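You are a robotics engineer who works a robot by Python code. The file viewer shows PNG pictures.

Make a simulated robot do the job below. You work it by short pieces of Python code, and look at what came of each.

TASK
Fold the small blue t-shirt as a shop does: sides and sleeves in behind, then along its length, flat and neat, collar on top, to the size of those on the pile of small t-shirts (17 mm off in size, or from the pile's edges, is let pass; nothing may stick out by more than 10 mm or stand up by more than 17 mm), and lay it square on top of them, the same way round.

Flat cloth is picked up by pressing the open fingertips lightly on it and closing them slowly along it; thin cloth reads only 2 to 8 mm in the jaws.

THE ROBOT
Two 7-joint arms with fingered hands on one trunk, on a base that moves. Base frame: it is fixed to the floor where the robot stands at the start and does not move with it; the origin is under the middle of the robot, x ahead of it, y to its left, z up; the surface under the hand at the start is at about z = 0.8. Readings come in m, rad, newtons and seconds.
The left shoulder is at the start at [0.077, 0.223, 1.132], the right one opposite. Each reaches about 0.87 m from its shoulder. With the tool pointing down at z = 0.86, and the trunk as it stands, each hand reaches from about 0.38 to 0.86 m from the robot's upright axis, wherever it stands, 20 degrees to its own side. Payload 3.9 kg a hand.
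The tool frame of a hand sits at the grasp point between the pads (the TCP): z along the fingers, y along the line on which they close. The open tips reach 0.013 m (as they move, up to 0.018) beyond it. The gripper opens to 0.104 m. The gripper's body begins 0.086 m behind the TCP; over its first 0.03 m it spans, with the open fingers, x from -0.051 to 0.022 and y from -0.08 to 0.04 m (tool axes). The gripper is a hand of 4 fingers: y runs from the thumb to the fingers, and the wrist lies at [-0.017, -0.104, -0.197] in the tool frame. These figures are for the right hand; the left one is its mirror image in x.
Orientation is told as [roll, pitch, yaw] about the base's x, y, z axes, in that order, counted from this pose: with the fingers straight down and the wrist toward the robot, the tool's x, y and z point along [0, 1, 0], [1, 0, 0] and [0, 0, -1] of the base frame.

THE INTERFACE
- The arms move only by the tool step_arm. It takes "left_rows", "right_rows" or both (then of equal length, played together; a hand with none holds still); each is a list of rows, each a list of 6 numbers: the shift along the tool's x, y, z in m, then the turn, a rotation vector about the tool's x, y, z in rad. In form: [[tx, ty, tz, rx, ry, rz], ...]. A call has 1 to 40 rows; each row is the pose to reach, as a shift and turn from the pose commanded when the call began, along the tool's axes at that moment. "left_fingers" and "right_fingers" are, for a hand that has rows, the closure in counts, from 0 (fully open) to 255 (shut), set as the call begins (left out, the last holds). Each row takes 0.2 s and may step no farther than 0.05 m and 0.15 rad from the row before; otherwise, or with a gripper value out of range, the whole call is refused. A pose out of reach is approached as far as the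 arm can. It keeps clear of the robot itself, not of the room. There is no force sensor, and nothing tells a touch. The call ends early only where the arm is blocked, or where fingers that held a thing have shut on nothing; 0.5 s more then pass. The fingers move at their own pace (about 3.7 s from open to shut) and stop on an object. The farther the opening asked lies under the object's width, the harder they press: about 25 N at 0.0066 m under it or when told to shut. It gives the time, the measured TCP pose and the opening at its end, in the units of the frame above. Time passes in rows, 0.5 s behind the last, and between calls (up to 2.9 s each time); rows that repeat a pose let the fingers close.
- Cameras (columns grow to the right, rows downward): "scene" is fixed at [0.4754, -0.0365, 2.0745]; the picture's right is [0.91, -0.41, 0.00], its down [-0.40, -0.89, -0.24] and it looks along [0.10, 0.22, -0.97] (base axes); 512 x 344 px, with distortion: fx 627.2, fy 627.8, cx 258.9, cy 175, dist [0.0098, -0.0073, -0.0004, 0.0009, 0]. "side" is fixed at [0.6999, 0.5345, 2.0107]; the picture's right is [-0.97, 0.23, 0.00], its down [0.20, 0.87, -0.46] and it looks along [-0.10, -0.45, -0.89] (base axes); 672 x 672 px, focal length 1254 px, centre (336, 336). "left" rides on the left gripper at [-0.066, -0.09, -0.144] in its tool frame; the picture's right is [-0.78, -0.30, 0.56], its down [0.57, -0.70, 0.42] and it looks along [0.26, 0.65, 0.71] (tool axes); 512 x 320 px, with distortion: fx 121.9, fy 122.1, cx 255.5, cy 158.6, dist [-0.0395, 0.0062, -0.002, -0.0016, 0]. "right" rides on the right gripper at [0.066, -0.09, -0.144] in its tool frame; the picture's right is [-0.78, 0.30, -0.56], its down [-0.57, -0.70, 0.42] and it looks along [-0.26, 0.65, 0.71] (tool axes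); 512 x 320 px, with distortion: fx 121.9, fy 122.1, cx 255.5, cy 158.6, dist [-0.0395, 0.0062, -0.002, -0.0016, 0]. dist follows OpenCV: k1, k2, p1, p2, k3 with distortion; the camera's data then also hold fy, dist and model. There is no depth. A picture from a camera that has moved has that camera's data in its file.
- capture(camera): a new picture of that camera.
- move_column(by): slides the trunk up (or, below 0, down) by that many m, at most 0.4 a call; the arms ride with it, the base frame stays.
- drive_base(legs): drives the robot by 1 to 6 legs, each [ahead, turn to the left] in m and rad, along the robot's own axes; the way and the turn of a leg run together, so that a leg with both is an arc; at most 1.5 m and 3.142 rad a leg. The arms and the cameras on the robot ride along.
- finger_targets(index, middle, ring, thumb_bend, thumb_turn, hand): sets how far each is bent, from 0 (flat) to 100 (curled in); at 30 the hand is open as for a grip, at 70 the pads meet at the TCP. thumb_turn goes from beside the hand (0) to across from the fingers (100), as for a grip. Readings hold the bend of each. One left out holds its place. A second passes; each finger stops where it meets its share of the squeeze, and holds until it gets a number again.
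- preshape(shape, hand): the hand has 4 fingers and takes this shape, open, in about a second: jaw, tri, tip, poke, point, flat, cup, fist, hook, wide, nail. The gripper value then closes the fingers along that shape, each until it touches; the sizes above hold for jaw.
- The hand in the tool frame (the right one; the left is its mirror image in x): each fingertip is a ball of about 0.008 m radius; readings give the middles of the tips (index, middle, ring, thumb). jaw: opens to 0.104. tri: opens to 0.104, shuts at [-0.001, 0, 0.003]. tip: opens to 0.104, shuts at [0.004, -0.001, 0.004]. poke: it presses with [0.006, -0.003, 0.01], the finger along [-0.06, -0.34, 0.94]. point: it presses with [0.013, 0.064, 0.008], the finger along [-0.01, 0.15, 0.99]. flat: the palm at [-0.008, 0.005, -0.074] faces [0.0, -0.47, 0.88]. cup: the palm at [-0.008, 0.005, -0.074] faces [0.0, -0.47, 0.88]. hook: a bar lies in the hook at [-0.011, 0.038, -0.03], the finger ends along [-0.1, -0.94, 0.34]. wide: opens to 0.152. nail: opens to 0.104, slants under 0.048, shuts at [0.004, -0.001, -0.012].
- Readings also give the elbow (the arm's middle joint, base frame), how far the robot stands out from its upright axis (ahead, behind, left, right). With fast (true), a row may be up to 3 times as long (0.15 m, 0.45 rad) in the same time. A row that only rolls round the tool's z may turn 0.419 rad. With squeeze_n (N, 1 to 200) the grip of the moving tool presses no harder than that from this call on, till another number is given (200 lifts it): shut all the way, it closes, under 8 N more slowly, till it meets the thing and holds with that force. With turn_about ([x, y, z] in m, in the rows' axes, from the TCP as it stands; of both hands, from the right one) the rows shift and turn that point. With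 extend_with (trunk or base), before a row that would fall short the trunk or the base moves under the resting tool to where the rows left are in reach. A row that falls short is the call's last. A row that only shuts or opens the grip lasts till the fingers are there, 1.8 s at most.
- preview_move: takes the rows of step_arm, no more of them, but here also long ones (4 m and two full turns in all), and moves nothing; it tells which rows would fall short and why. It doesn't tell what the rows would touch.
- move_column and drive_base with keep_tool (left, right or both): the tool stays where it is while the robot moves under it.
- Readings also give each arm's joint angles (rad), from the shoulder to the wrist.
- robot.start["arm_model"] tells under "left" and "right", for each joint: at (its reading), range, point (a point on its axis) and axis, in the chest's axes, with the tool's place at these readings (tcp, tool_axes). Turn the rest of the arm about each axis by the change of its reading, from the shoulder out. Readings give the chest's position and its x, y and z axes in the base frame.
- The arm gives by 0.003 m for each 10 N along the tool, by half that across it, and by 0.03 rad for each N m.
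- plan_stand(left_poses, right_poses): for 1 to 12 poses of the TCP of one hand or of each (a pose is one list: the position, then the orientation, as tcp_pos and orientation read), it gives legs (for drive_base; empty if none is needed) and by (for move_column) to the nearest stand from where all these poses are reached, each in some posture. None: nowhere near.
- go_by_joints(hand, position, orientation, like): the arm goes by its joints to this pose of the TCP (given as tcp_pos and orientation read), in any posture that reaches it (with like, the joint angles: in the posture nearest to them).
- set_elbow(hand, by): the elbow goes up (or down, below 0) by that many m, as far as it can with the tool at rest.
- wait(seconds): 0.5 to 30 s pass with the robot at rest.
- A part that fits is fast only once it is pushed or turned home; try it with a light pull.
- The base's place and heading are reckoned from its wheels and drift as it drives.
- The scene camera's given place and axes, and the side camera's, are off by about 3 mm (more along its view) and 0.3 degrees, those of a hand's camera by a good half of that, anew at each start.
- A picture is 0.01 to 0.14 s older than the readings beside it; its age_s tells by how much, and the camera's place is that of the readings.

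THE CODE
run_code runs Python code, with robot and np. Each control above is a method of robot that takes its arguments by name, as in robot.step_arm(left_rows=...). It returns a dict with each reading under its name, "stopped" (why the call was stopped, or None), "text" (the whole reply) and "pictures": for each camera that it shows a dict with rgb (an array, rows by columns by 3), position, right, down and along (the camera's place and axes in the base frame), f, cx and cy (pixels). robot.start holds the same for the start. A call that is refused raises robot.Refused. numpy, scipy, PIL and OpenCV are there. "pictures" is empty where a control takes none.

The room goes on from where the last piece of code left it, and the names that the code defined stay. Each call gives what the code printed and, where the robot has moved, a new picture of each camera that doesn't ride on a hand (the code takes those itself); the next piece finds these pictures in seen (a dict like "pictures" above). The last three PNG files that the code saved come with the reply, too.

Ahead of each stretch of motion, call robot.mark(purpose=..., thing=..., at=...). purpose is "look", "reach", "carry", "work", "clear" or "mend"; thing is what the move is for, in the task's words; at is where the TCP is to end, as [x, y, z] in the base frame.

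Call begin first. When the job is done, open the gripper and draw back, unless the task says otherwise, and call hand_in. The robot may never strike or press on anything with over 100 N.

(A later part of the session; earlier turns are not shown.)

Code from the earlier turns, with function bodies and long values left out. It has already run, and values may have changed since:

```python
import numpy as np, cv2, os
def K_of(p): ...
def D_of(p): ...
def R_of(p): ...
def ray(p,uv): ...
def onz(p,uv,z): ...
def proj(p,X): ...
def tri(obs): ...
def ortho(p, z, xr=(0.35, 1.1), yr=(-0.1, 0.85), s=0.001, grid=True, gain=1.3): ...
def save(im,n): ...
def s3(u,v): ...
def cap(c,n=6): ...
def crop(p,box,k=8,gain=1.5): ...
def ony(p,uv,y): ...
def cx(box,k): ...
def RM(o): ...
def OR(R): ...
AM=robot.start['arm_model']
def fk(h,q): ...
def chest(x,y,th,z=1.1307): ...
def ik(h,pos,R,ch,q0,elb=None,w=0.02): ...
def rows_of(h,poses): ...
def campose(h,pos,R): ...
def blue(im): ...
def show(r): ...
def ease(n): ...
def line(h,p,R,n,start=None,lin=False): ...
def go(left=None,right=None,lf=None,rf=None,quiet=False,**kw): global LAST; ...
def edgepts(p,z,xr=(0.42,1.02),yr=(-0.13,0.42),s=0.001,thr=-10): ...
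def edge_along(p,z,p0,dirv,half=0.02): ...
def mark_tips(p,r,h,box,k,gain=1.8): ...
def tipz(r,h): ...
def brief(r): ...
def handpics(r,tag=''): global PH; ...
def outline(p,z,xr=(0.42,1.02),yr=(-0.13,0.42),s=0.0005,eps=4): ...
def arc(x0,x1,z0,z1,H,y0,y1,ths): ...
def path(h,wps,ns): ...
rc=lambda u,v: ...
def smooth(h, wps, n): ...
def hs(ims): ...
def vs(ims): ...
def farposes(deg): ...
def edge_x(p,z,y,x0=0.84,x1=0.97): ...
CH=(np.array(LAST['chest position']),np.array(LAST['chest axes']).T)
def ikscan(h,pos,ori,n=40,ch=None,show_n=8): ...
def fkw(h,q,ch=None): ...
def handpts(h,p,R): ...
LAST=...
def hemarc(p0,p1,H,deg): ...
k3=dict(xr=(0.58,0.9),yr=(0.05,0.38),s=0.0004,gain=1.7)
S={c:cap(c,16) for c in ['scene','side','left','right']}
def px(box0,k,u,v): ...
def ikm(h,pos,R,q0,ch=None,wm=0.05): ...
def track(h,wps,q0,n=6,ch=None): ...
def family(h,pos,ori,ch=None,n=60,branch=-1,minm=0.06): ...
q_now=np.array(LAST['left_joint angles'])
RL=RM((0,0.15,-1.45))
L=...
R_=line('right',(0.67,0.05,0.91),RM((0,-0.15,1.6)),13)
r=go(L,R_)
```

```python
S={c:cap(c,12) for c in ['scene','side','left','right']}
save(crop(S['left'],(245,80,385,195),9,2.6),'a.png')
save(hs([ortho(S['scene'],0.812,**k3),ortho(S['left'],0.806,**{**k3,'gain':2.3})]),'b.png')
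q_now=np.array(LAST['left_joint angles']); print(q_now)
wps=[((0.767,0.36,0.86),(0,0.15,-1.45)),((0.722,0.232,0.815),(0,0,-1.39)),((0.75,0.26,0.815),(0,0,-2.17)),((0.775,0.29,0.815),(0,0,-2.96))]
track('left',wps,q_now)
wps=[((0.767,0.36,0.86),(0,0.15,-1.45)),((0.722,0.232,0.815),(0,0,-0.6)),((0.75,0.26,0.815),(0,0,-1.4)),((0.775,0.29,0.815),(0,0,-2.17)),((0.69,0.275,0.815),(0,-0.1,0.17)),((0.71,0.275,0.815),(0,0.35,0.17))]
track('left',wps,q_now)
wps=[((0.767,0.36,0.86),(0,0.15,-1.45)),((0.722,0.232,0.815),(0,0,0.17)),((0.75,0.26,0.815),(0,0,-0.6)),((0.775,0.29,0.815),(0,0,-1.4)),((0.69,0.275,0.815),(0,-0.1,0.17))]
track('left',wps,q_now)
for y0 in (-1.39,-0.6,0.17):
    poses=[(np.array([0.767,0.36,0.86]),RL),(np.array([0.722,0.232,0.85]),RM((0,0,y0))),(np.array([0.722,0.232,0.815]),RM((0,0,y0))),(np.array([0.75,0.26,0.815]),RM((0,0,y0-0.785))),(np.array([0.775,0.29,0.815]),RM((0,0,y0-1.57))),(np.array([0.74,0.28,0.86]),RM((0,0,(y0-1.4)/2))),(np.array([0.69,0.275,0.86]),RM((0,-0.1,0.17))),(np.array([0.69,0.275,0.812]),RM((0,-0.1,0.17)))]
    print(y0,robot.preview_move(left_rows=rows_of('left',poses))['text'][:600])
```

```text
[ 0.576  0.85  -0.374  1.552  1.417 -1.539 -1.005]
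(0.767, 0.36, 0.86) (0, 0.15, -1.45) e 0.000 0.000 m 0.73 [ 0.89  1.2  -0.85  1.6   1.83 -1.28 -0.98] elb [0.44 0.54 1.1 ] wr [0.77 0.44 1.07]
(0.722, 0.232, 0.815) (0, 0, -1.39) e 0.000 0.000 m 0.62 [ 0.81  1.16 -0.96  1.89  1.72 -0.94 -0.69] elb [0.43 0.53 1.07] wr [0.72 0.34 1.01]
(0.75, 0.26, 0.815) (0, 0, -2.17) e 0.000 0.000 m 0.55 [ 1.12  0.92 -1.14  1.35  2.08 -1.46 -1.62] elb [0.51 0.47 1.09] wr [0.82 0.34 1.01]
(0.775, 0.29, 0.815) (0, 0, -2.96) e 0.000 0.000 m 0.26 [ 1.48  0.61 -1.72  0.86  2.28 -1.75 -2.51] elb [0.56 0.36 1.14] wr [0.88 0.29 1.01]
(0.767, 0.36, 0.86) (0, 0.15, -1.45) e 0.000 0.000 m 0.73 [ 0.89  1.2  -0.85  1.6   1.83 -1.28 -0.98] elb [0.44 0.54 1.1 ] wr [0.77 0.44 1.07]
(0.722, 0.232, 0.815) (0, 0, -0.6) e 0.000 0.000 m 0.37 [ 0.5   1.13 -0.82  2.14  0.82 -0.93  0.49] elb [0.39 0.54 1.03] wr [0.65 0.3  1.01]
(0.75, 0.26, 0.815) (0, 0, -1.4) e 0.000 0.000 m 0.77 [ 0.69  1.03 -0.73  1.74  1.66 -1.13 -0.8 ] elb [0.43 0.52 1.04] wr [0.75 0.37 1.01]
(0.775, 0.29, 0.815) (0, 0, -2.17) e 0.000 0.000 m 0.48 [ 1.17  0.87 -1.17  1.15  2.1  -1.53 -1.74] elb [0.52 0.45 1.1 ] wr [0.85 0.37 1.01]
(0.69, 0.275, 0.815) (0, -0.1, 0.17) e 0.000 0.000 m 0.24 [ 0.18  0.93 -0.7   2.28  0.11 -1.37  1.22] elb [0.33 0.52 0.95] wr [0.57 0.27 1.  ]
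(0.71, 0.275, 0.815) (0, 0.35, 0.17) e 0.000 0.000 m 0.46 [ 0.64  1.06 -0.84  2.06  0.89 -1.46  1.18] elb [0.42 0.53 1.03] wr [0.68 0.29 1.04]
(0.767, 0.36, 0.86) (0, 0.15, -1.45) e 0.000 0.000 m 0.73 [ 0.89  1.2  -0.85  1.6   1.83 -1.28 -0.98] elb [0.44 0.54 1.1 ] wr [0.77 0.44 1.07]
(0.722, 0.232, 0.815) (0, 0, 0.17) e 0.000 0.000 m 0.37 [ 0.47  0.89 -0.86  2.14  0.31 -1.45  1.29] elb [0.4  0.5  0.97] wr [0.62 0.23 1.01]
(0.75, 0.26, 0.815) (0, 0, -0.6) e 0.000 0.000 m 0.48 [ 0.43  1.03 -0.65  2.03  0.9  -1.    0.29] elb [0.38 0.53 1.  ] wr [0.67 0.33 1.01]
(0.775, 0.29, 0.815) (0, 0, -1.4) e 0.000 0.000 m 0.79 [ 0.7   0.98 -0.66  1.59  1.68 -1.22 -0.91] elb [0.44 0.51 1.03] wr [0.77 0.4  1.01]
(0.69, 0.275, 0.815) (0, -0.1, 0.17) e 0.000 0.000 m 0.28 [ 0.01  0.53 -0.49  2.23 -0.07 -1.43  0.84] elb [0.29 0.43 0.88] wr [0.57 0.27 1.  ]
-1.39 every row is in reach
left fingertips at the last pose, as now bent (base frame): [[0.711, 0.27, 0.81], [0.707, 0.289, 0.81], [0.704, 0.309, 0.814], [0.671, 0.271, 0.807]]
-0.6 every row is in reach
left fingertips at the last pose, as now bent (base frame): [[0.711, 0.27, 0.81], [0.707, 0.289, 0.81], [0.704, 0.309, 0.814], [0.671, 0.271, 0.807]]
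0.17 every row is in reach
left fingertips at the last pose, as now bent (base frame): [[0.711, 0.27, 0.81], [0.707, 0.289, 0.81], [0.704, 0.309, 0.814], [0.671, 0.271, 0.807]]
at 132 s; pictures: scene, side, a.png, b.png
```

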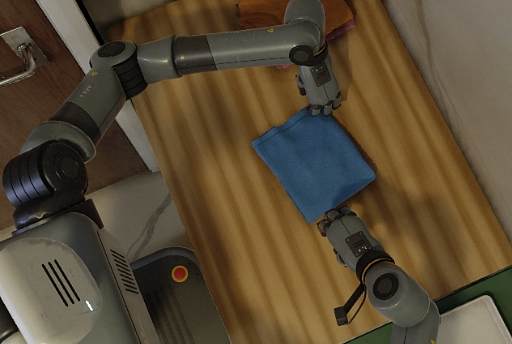

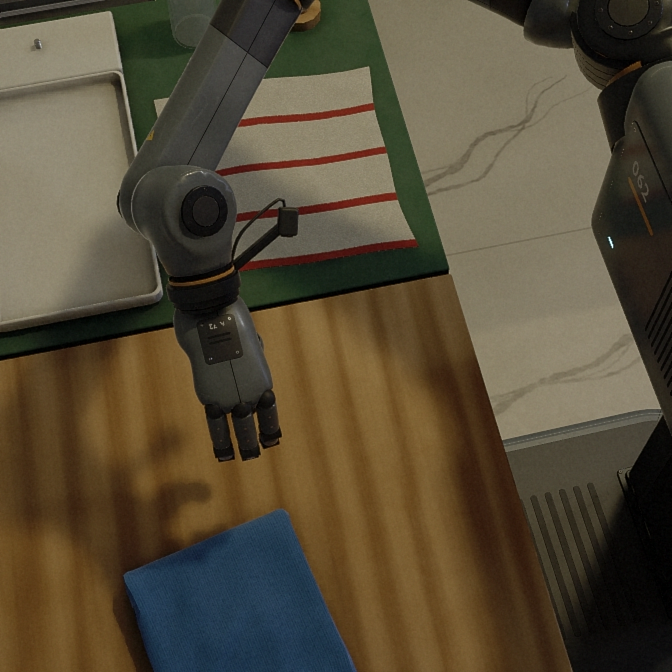

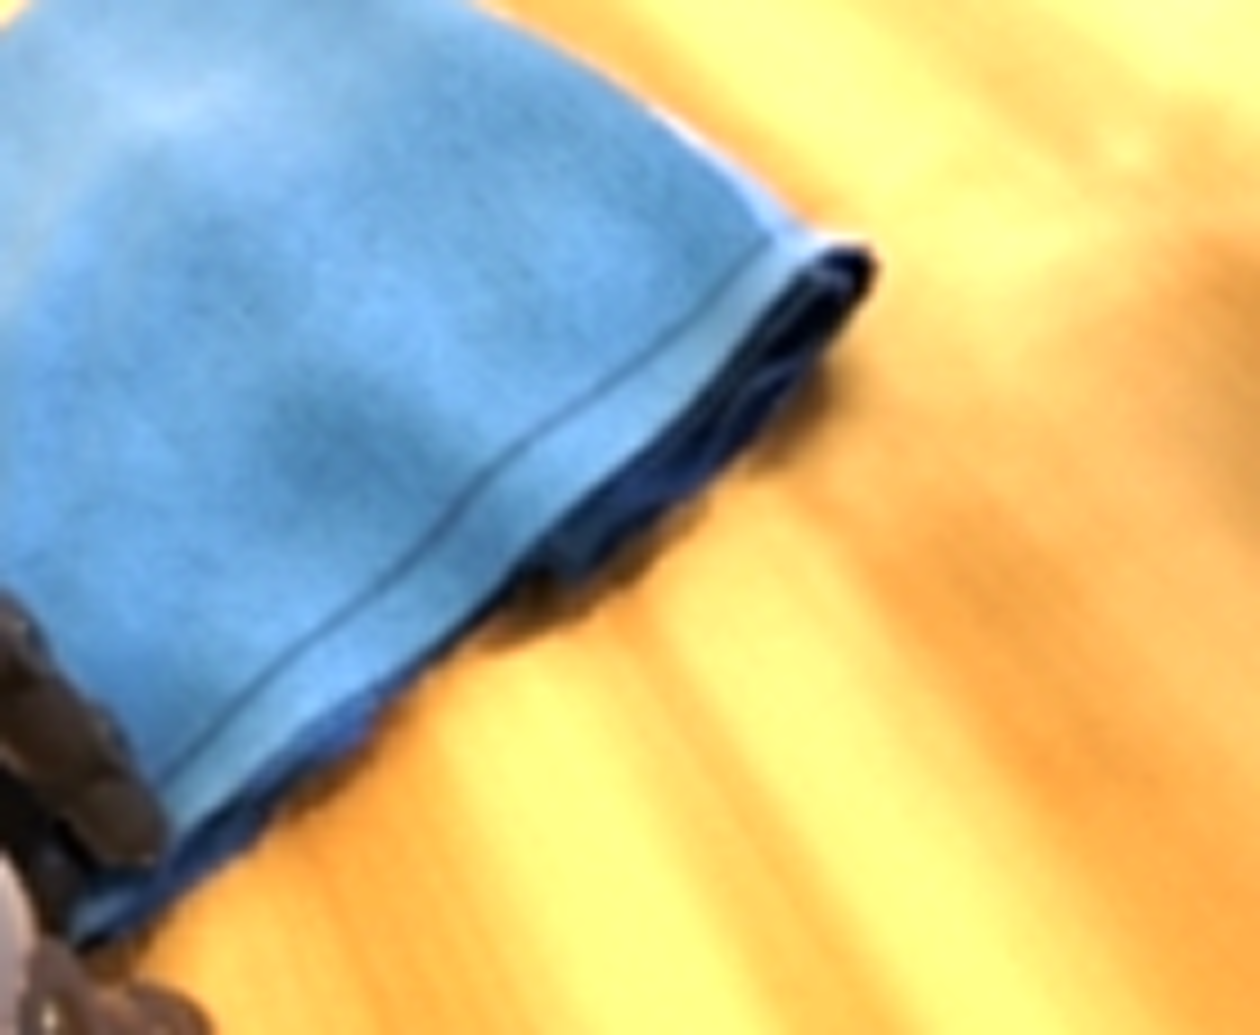

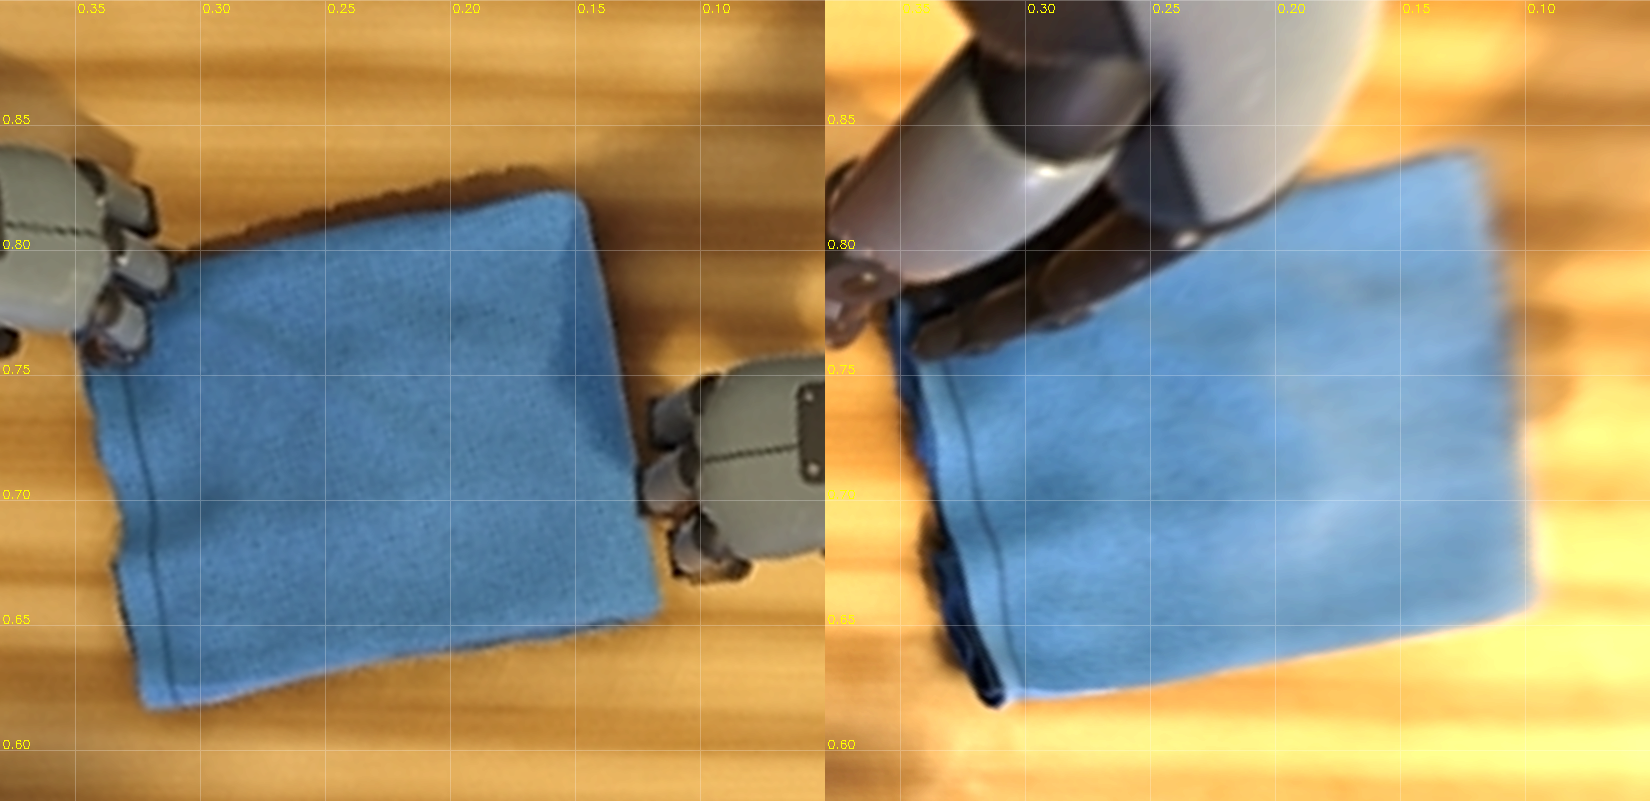

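```python
Cc=np.array([0.7225,0.232])
robot.mark(purpose='reach',thing='small blue t-shirt',at=[Cc[0],Cc[1],0.815])
r=go(line('left',(0.765,0.356,0.85),RL,2,lin=True),quiet=True)
Y0=-0.7
R1=RM((0,0,Y0))
L=smooth('left',[((0.74,0.28,0.865),RM((0,0.06,-1.0)),4),((Cc[0],Cc[1],0.845),R1,8),((Cc[0],Cc[1],0.824),R1,11),((Cc[0],Cc[1],0.8155),R1,13)],13)
r=go(L,lf=0); brief(r)
handpics(r)
S={c:cap(c,6) for c in ['scene','side']}
save(hs([ortho(S['scene'],0.812,**k3),ortho(S['side'],0.812,**k3)]),'b.png')
```

```text
left tcp [0.723  0.2316 0.8177] err mm [ 0.5 -0.4  2.2] ori [0.002, -0.007, -0.702] open 0.0968 bend [29.0, 30.0, 30.0, 36.0, 98.0] elbow [0.3589, 0.484, 0.929]
right tcp [0.6704 0.0503 0.91  ] err mm [0.4 0.3 0. ] ori [-0.002, -0.152, 1.6] open 0.0227 bend [61.0, 61.0, 61.0, 61.0, 100.0] elbow [0.482, -0.3489, 1.1461]
stopped None t 136.0 chest [0.1881, 0.078, 1.1327] out [0.62, 0.24, 0.48, 0.5]
l cmd [0.7225 0.232  0.8155] err [ 0.5 -0.4  2.2] ori [0.002, -0.007, -0.702] op 0.0968 tips y,z [[60.1, 59.7, 60.5, -60.0], [1.6, 3.9, 1.4, 1.1]]
r cmd [0.67 0.05 0.91] err [0.4 0.3 0. ] ori [-0.002, -0.152, 1.6] op 0.0227 tips y,z [[18.7, 19.1, 19.6, -20.5], [4.4, 3.9, -0.4, 2.8]]
at 141 s; pictures: scene, side, h.png, b.png
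```

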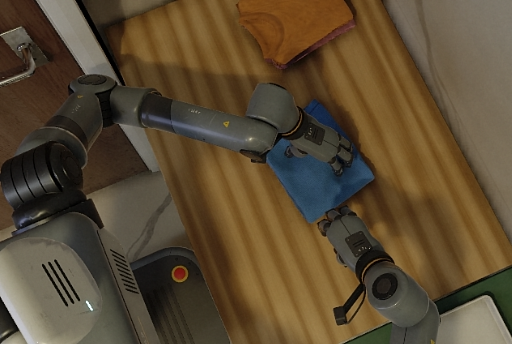

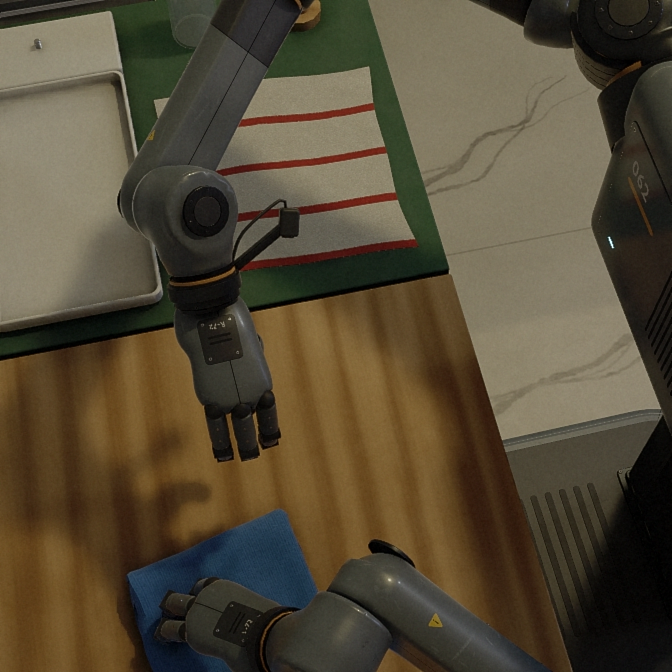

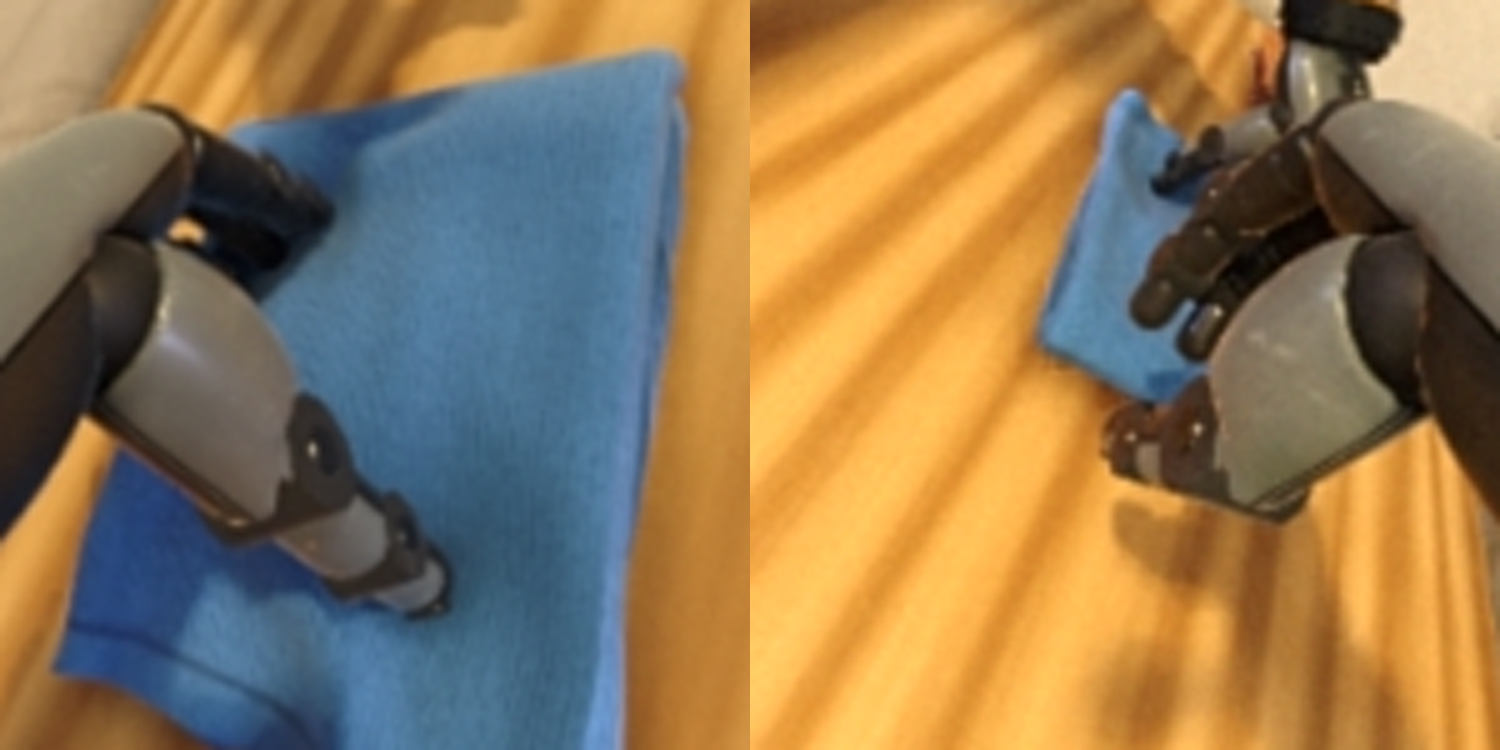

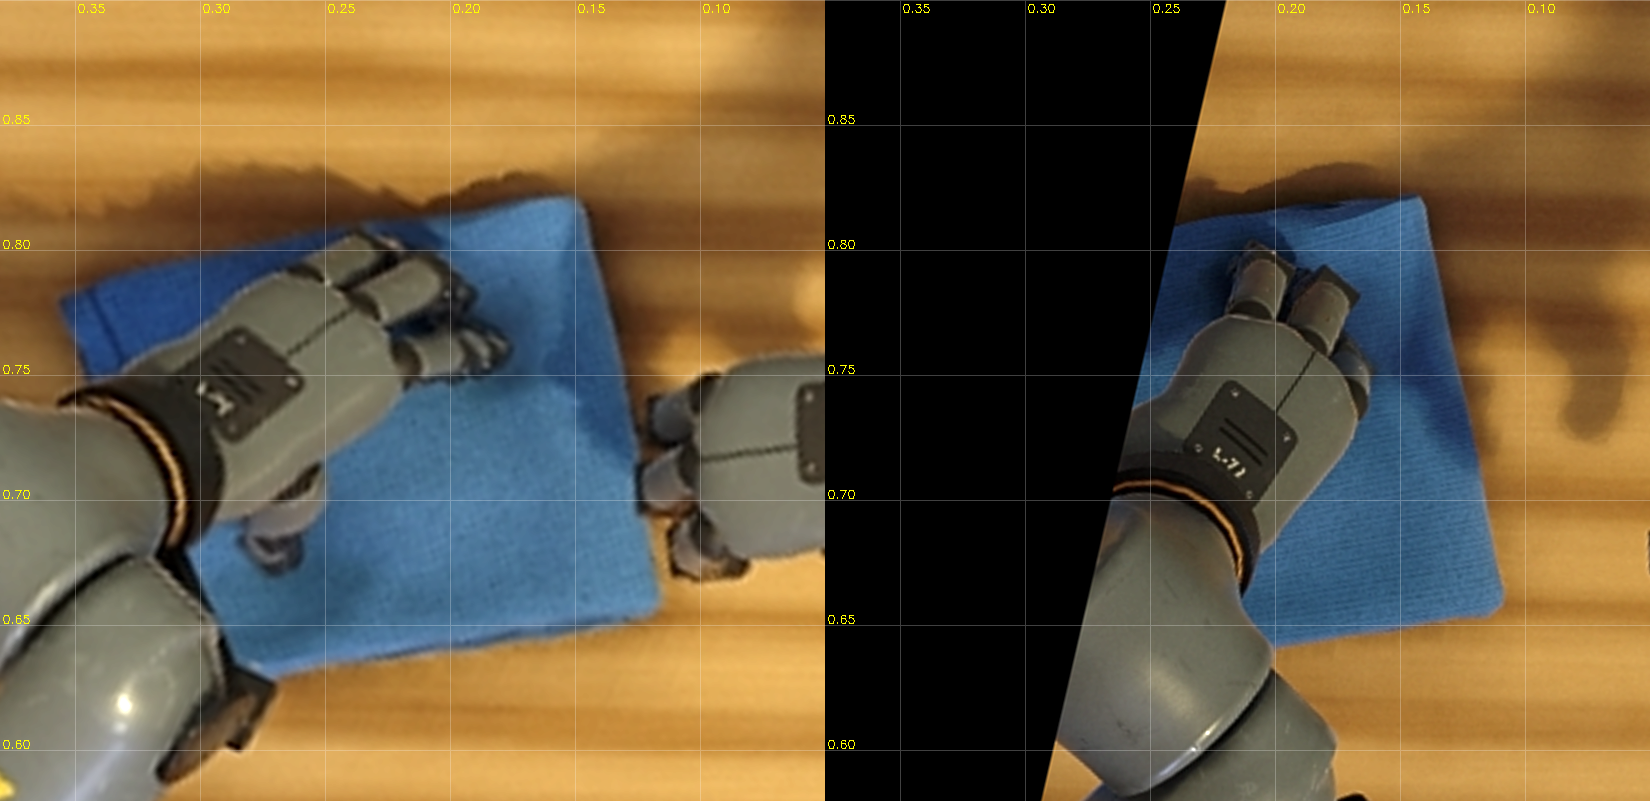

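```python
PL0=PH['left']
Ce=np.array([0.78,0.288])
def turnpose(s,z=0.8143): 
    c=Cc+(Ce-Cc)*s
    return (np.array([c[0],c[1],z]),RM((0,-0.025,Y0-1.575*s)))
robot.mark(purpose='work',thing='small blue t-shirt (turn its fold edge toward the robot)',at=[Ce[0],Ce[1],0.8143])
L=[turnpose(0)]+[turnpose(s) for s in (0.02,0.06,0.11,0.16,0.21,0.26,0.30)]
r=go(L); brief(r)
PH={c:cap(c,6) for c in ['left','right']}
save(hs([crop(PL0,(180,100,350,300),4,1.8),crop(PH['left'],(180,100,350,300),4,1.8)]),'h.png')
S={c:cap(c,6) for c in ['scene','side']}
k4=dict(xr=(0.6,0.93),yr=(0.09,0.43),s=0.0004,gain=1.7)
save(hs([ortho(S['scene'],0.812,**k4),ortho(S['side'],0.812,**k4)]),'b.png')
```

```text
left tcp [0.7401 0.2472 0.8179] err mm [ 0.3 -1.6  3.6] ori [0.003, -0.037, -1.168] open 0.0893 bend [37.0, 30.0, 30.0, 40.0, 98.0] elbow [0.3919, 0.494, 0.9569]
right tcp [0.6704 0.0499 0.9101] err mm [ 0.4 -0.1  0.1] ori [-0.002, -0.152, 1.6] open 0.0227 bend [61.0, 61.0, 61.0, 61.0, 100.0] elbow [0.482, -0.3489, 1.1461]
stopped None t 143.5 chest [0.188, 0.0777, 1.1326] out [0.62, 0.24, 0.49, 0.5]
l cmd [0.7398 0.2488 0.8143] err [ 0.3 -1.6  3.6] ori [0.003, -0.037, -1.168] op 0.0893 tips y,z [[50.8, 59.7, 60.5, -54.9], [5.8, 3.9, 1.4, 1.6]]
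r cmd [0.67 0.05 0.91] err [ 0.4 -0.1  0.1] ori [-0.002, -0.152, 1.6] op 0.0227 tips y,z [[18.7, 19.1, 19.6, -20.5], [4.4, 3.9, -0.4, 2.8]]
at 149 s; pictures: scene, side, h.png, b.png
```

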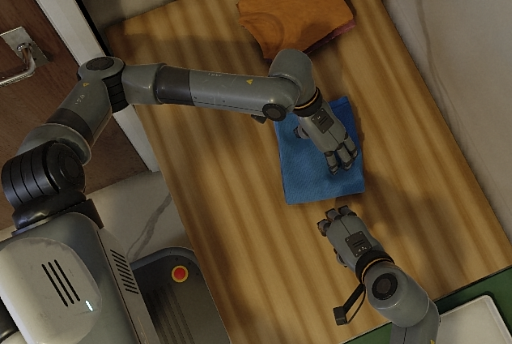

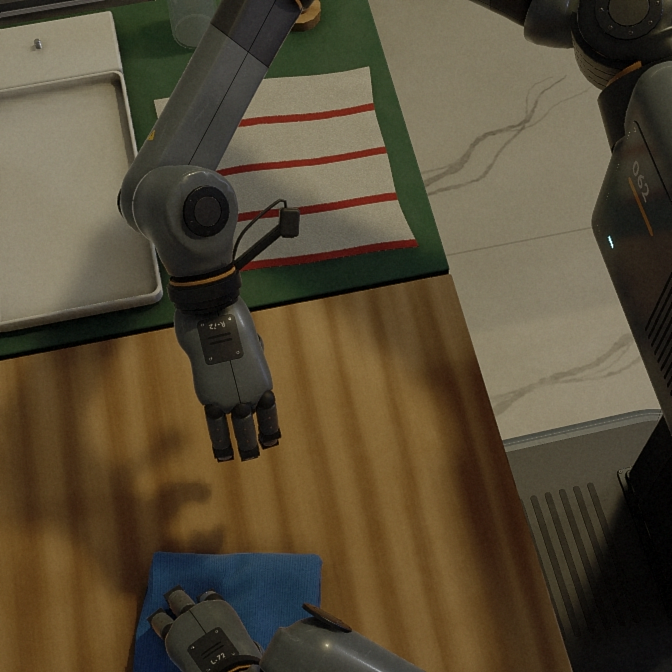

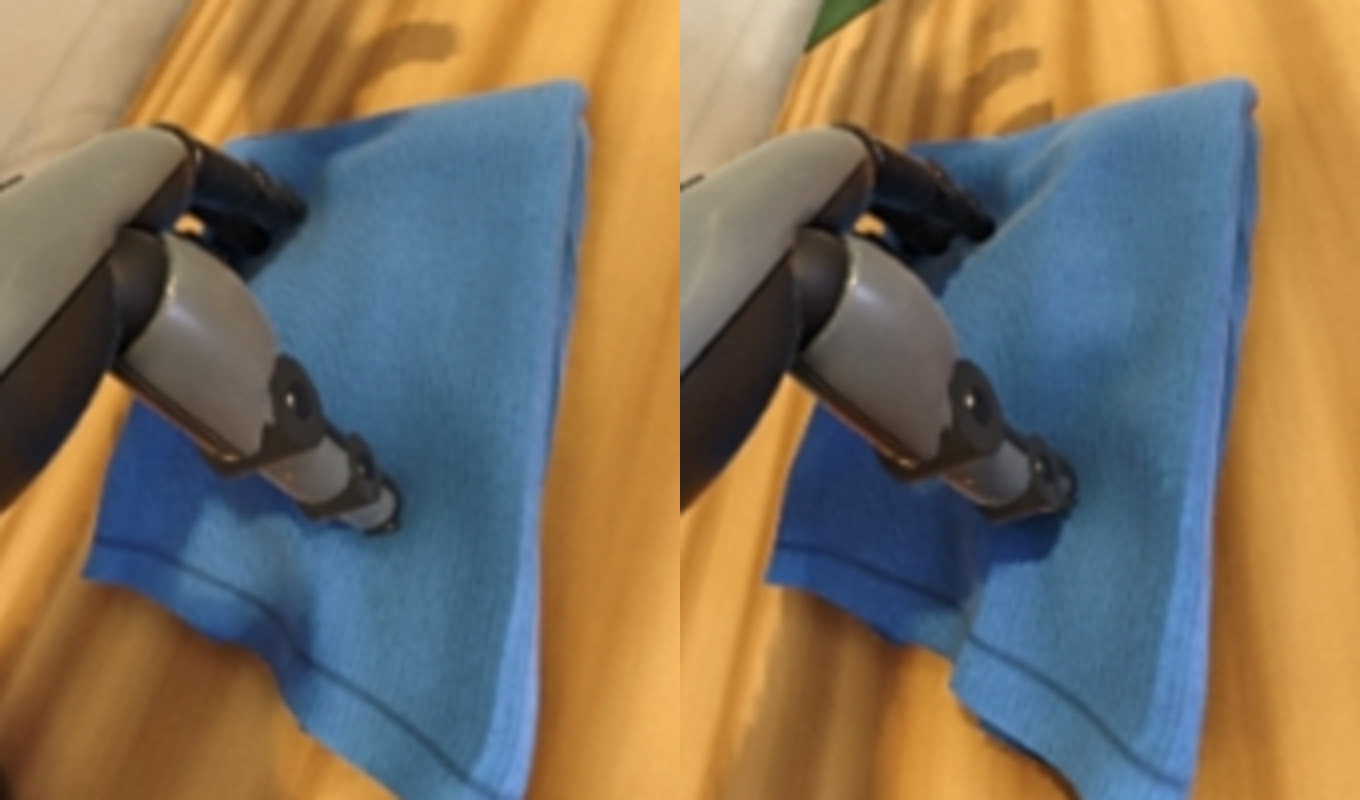

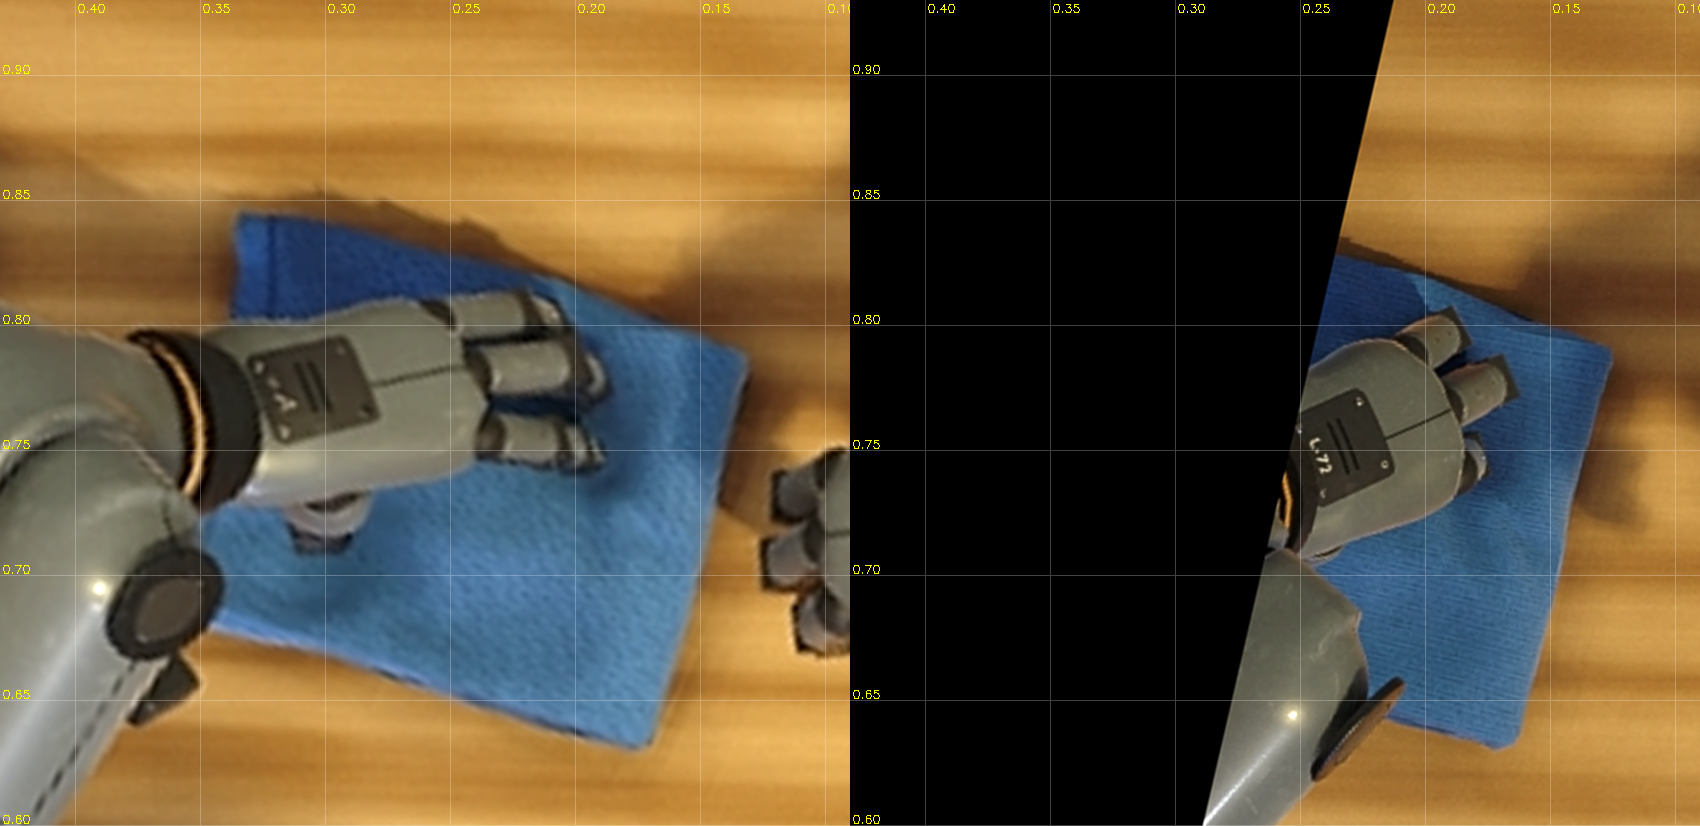

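```python
L=[turnpose(0.30,0.8160)]+[turnpose(s,0.8163) for s in (0.33,0.38,0.43,0.48,0.53,0.58,0.63)]
r=go(L); brief(r)
PH={c:cap(c,6) for c in ['left','right']}
save(hs([crop(PL0,(180,100,350,300),4,1.8),crop(PH['left'],(180,100,350,300),4,1.8)]),'h.png')
S={c:cap(c,6) for c in ['scene','side']}
save(hs([ortho(S['scene'],0.812,**k4),ortho(S['side'],0.812,**k4)]),'b.png')
```

```text
left tcp [0.7588 0.266  0.8187] err mm [ 0.1 -1.3  2.4] ori [0.0, -0.03, -1.691] open 0.0896 bend [36.0, 30.0, 30.0, 40.0, 98.0] elbow [0.451, 0.4701, 0.985]
right tcp [0.6706 0.0496 0.91  ] err mm [ 0.6 -0.4  0. ] ori [-0.002, -0.152, 1.6] open 0.0227 bend [61.0, 61.0, 61.0, 61.0, 100.0] elbow [0.482, -0.3489, 1.1461]
stopped None t 152.8 chest [0.1883, 0.0775, 1.1326] out [0.65, 0.24, 0.47, 0.5]
l cmd [0.7587 0.2673 0.8163] err [ 0.1 -1.3  2.4] ori [0.0, -0.03, -1.691] op 0.0896 tips y,z [[50.8, 58.9, 60.5, -54.9], [5.8, 3.7, 1.4, 1.6]]
r cmd [0.67 0.05 0.91] err [ 0.6 -0.4  0. ] ori [-0.002, -0.152, 1.6] op 0.0227 tips y,z [[18.7, 19.1, 19.6, -20.5], [4.4, 3.9, -0.4, 2.8]]
at 158 s; pictures: scene, side, h.png, b.png
```

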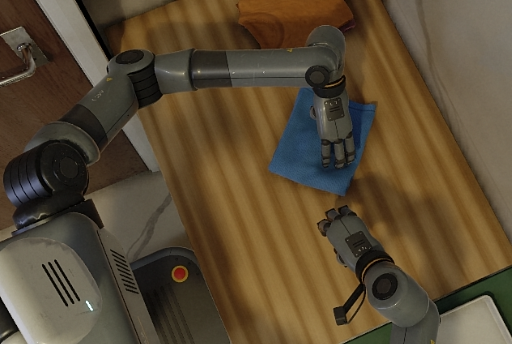

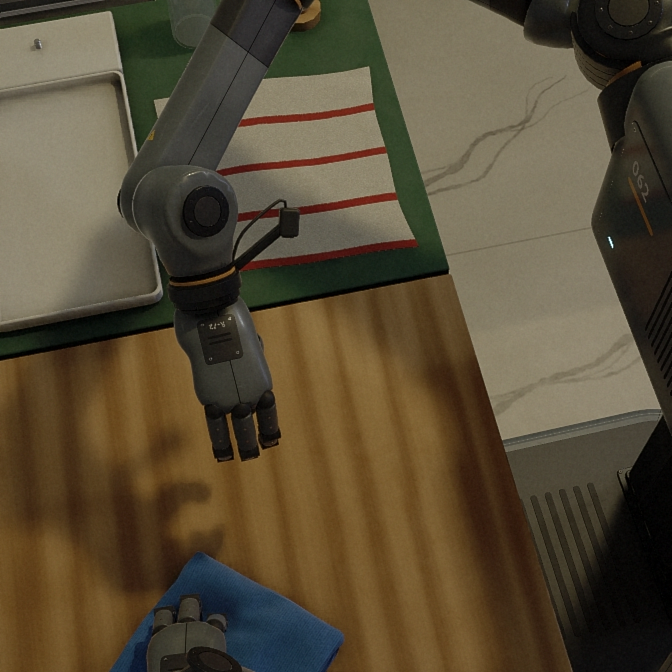

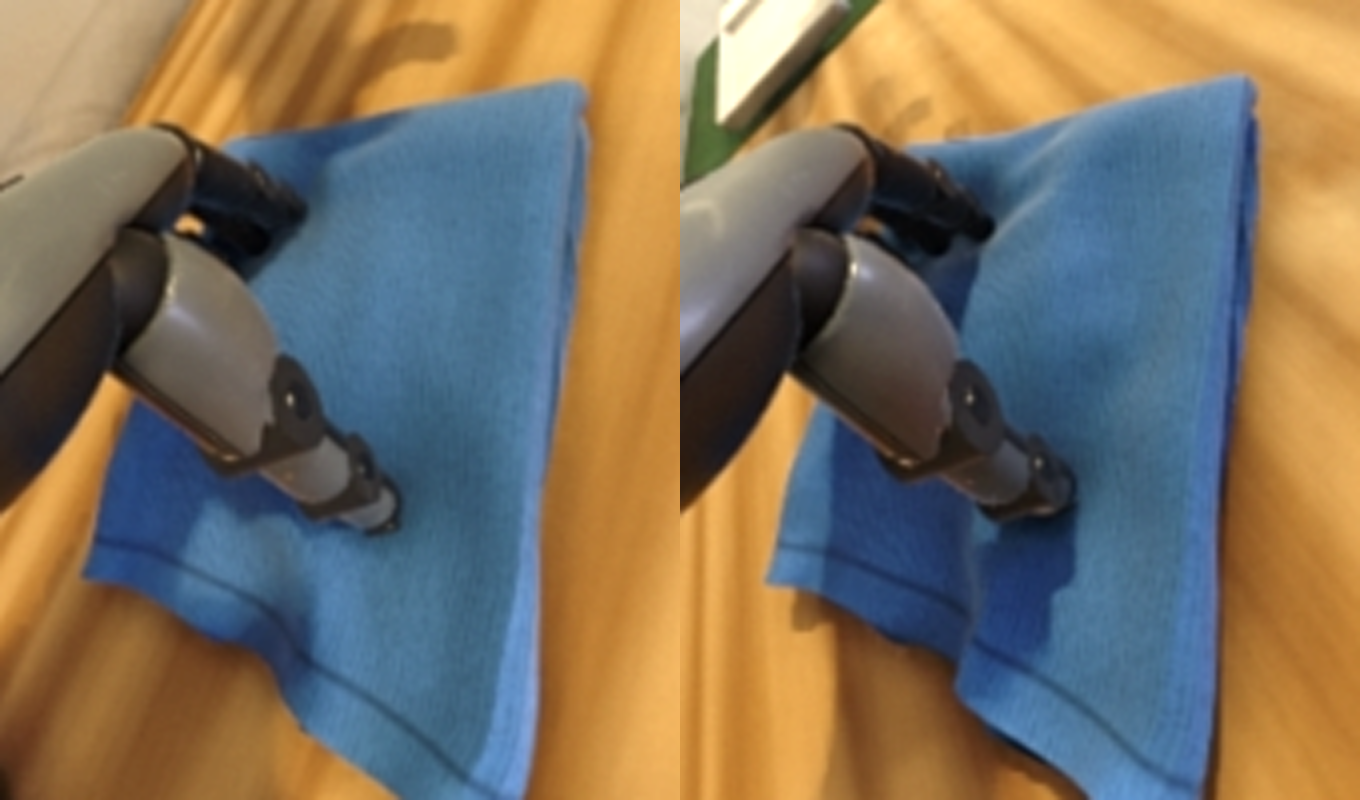

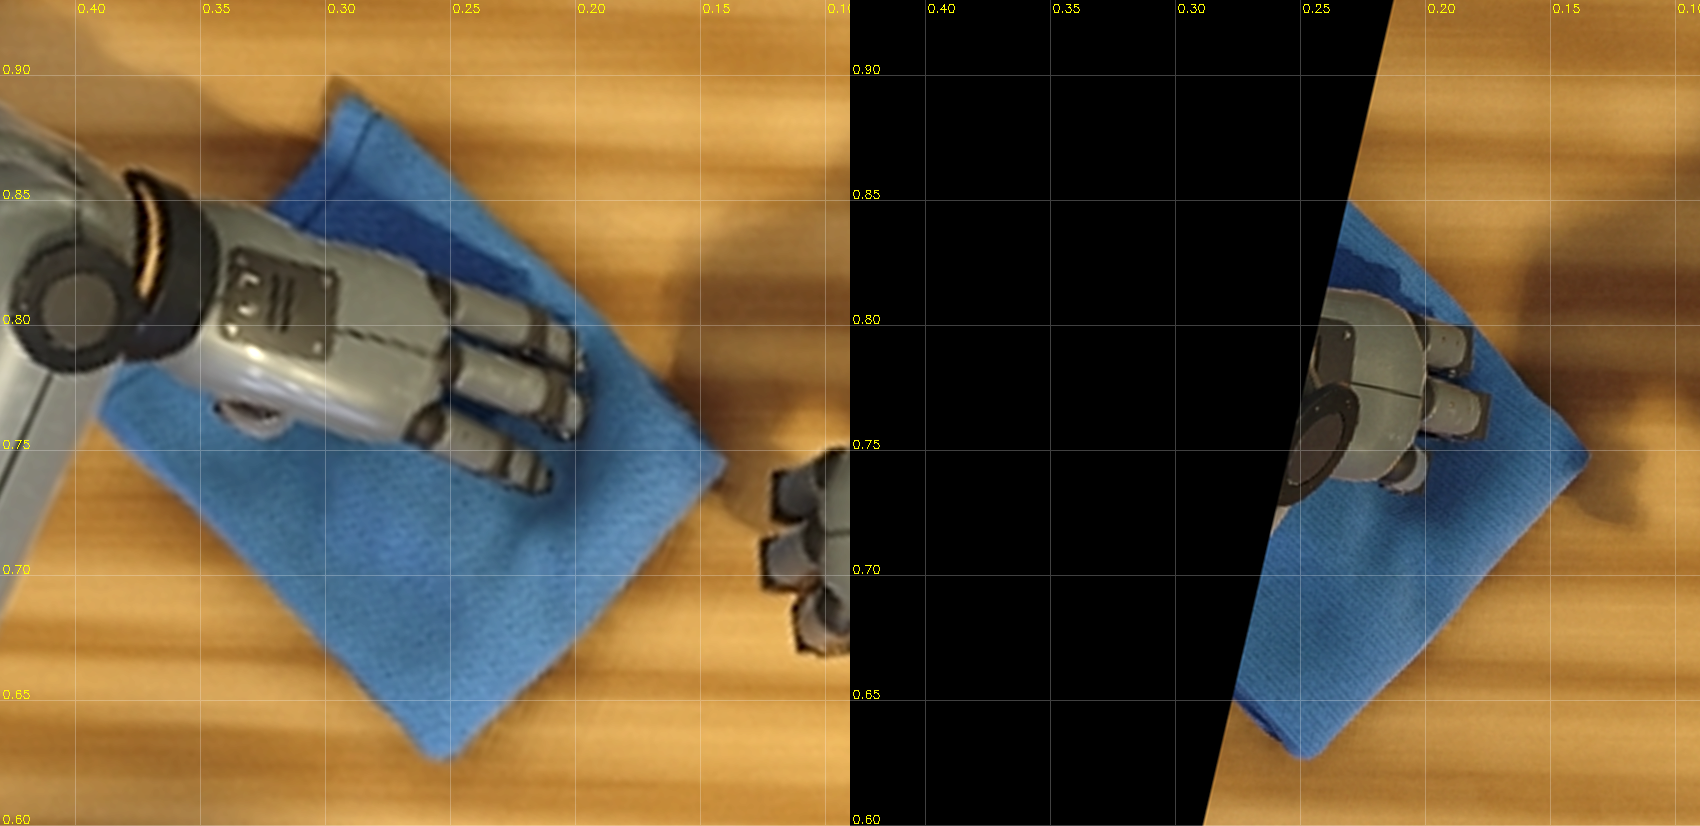

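```python
L=[turnpose(s,0.8168) for s in (0.67,0.73,0.79,0.85,0.91,0.96,0.99,1.0)]+[turnpose(1,0.824),turnpose(1,0.85)]
r=go(L); brief(r)
PH={c:cap(c,8) for c in ['left','right']}
k4=dict(xr=(0.62,0.95),yr=(0.13,0.46),s=0.0004,gain=1.7)
S={c:cap(c,8) for c in ['scene','side']}
save(hs([crop(PL0,(180,100,350,300),4,1.8),crop(PH['left'],(180,100,350,300),4,1.8)]),'h.png')
save(hs([ortho(S['scene'],0.812,**k4),ortho(PH['left'],0.808,**k4)]),'b.png')
```

```text
left tcp [0.7798 0.2881 0.8503] err mm [-0.2  0.1  0.3] ori [0.0, -0.023, -2.27] open 0.1015 bend [32.0, 30.0, 30.0, 29.0, 98.0] elbow [0.518, 0.4321, 1.0511]
right tcp [0.6706 0.0501 0.9099] err mm [ 0.6  0.1 -0.1] ori [-0.002, -0.152, 1.6] open 0.0227 bend [61.0, 61.0, 61.0, 61.0, 100.0] elbow [0.482, -0.3489, 1.1461]
stopped None t 162.4 chest [0.1884, 0.0779, 1.1322] out [0.73, 0.24, 0.43, 0.5]
l cmd [0.78  0.288 0.85 ] err [-0.2  0.1  0.3] ori [0.0, -0.023, -2.27] op 0.1015 tips y,z [[55.8, 59.8, 60.5, -60.8], [4.4, 3.3, 1.4, 0.9]]
r cmd [0.67 0.05 0.91] err [ 0.6  0.1 -0.1] ori [-0.002, -0.152, 1.6] op 0.0227 tips y,z [[18.7, 19.1, 19.6, -20.5], [4.4, 3.9, -0.4, 2.8]]
at 162 s; pictures: scene, side, h.png, b.png
```

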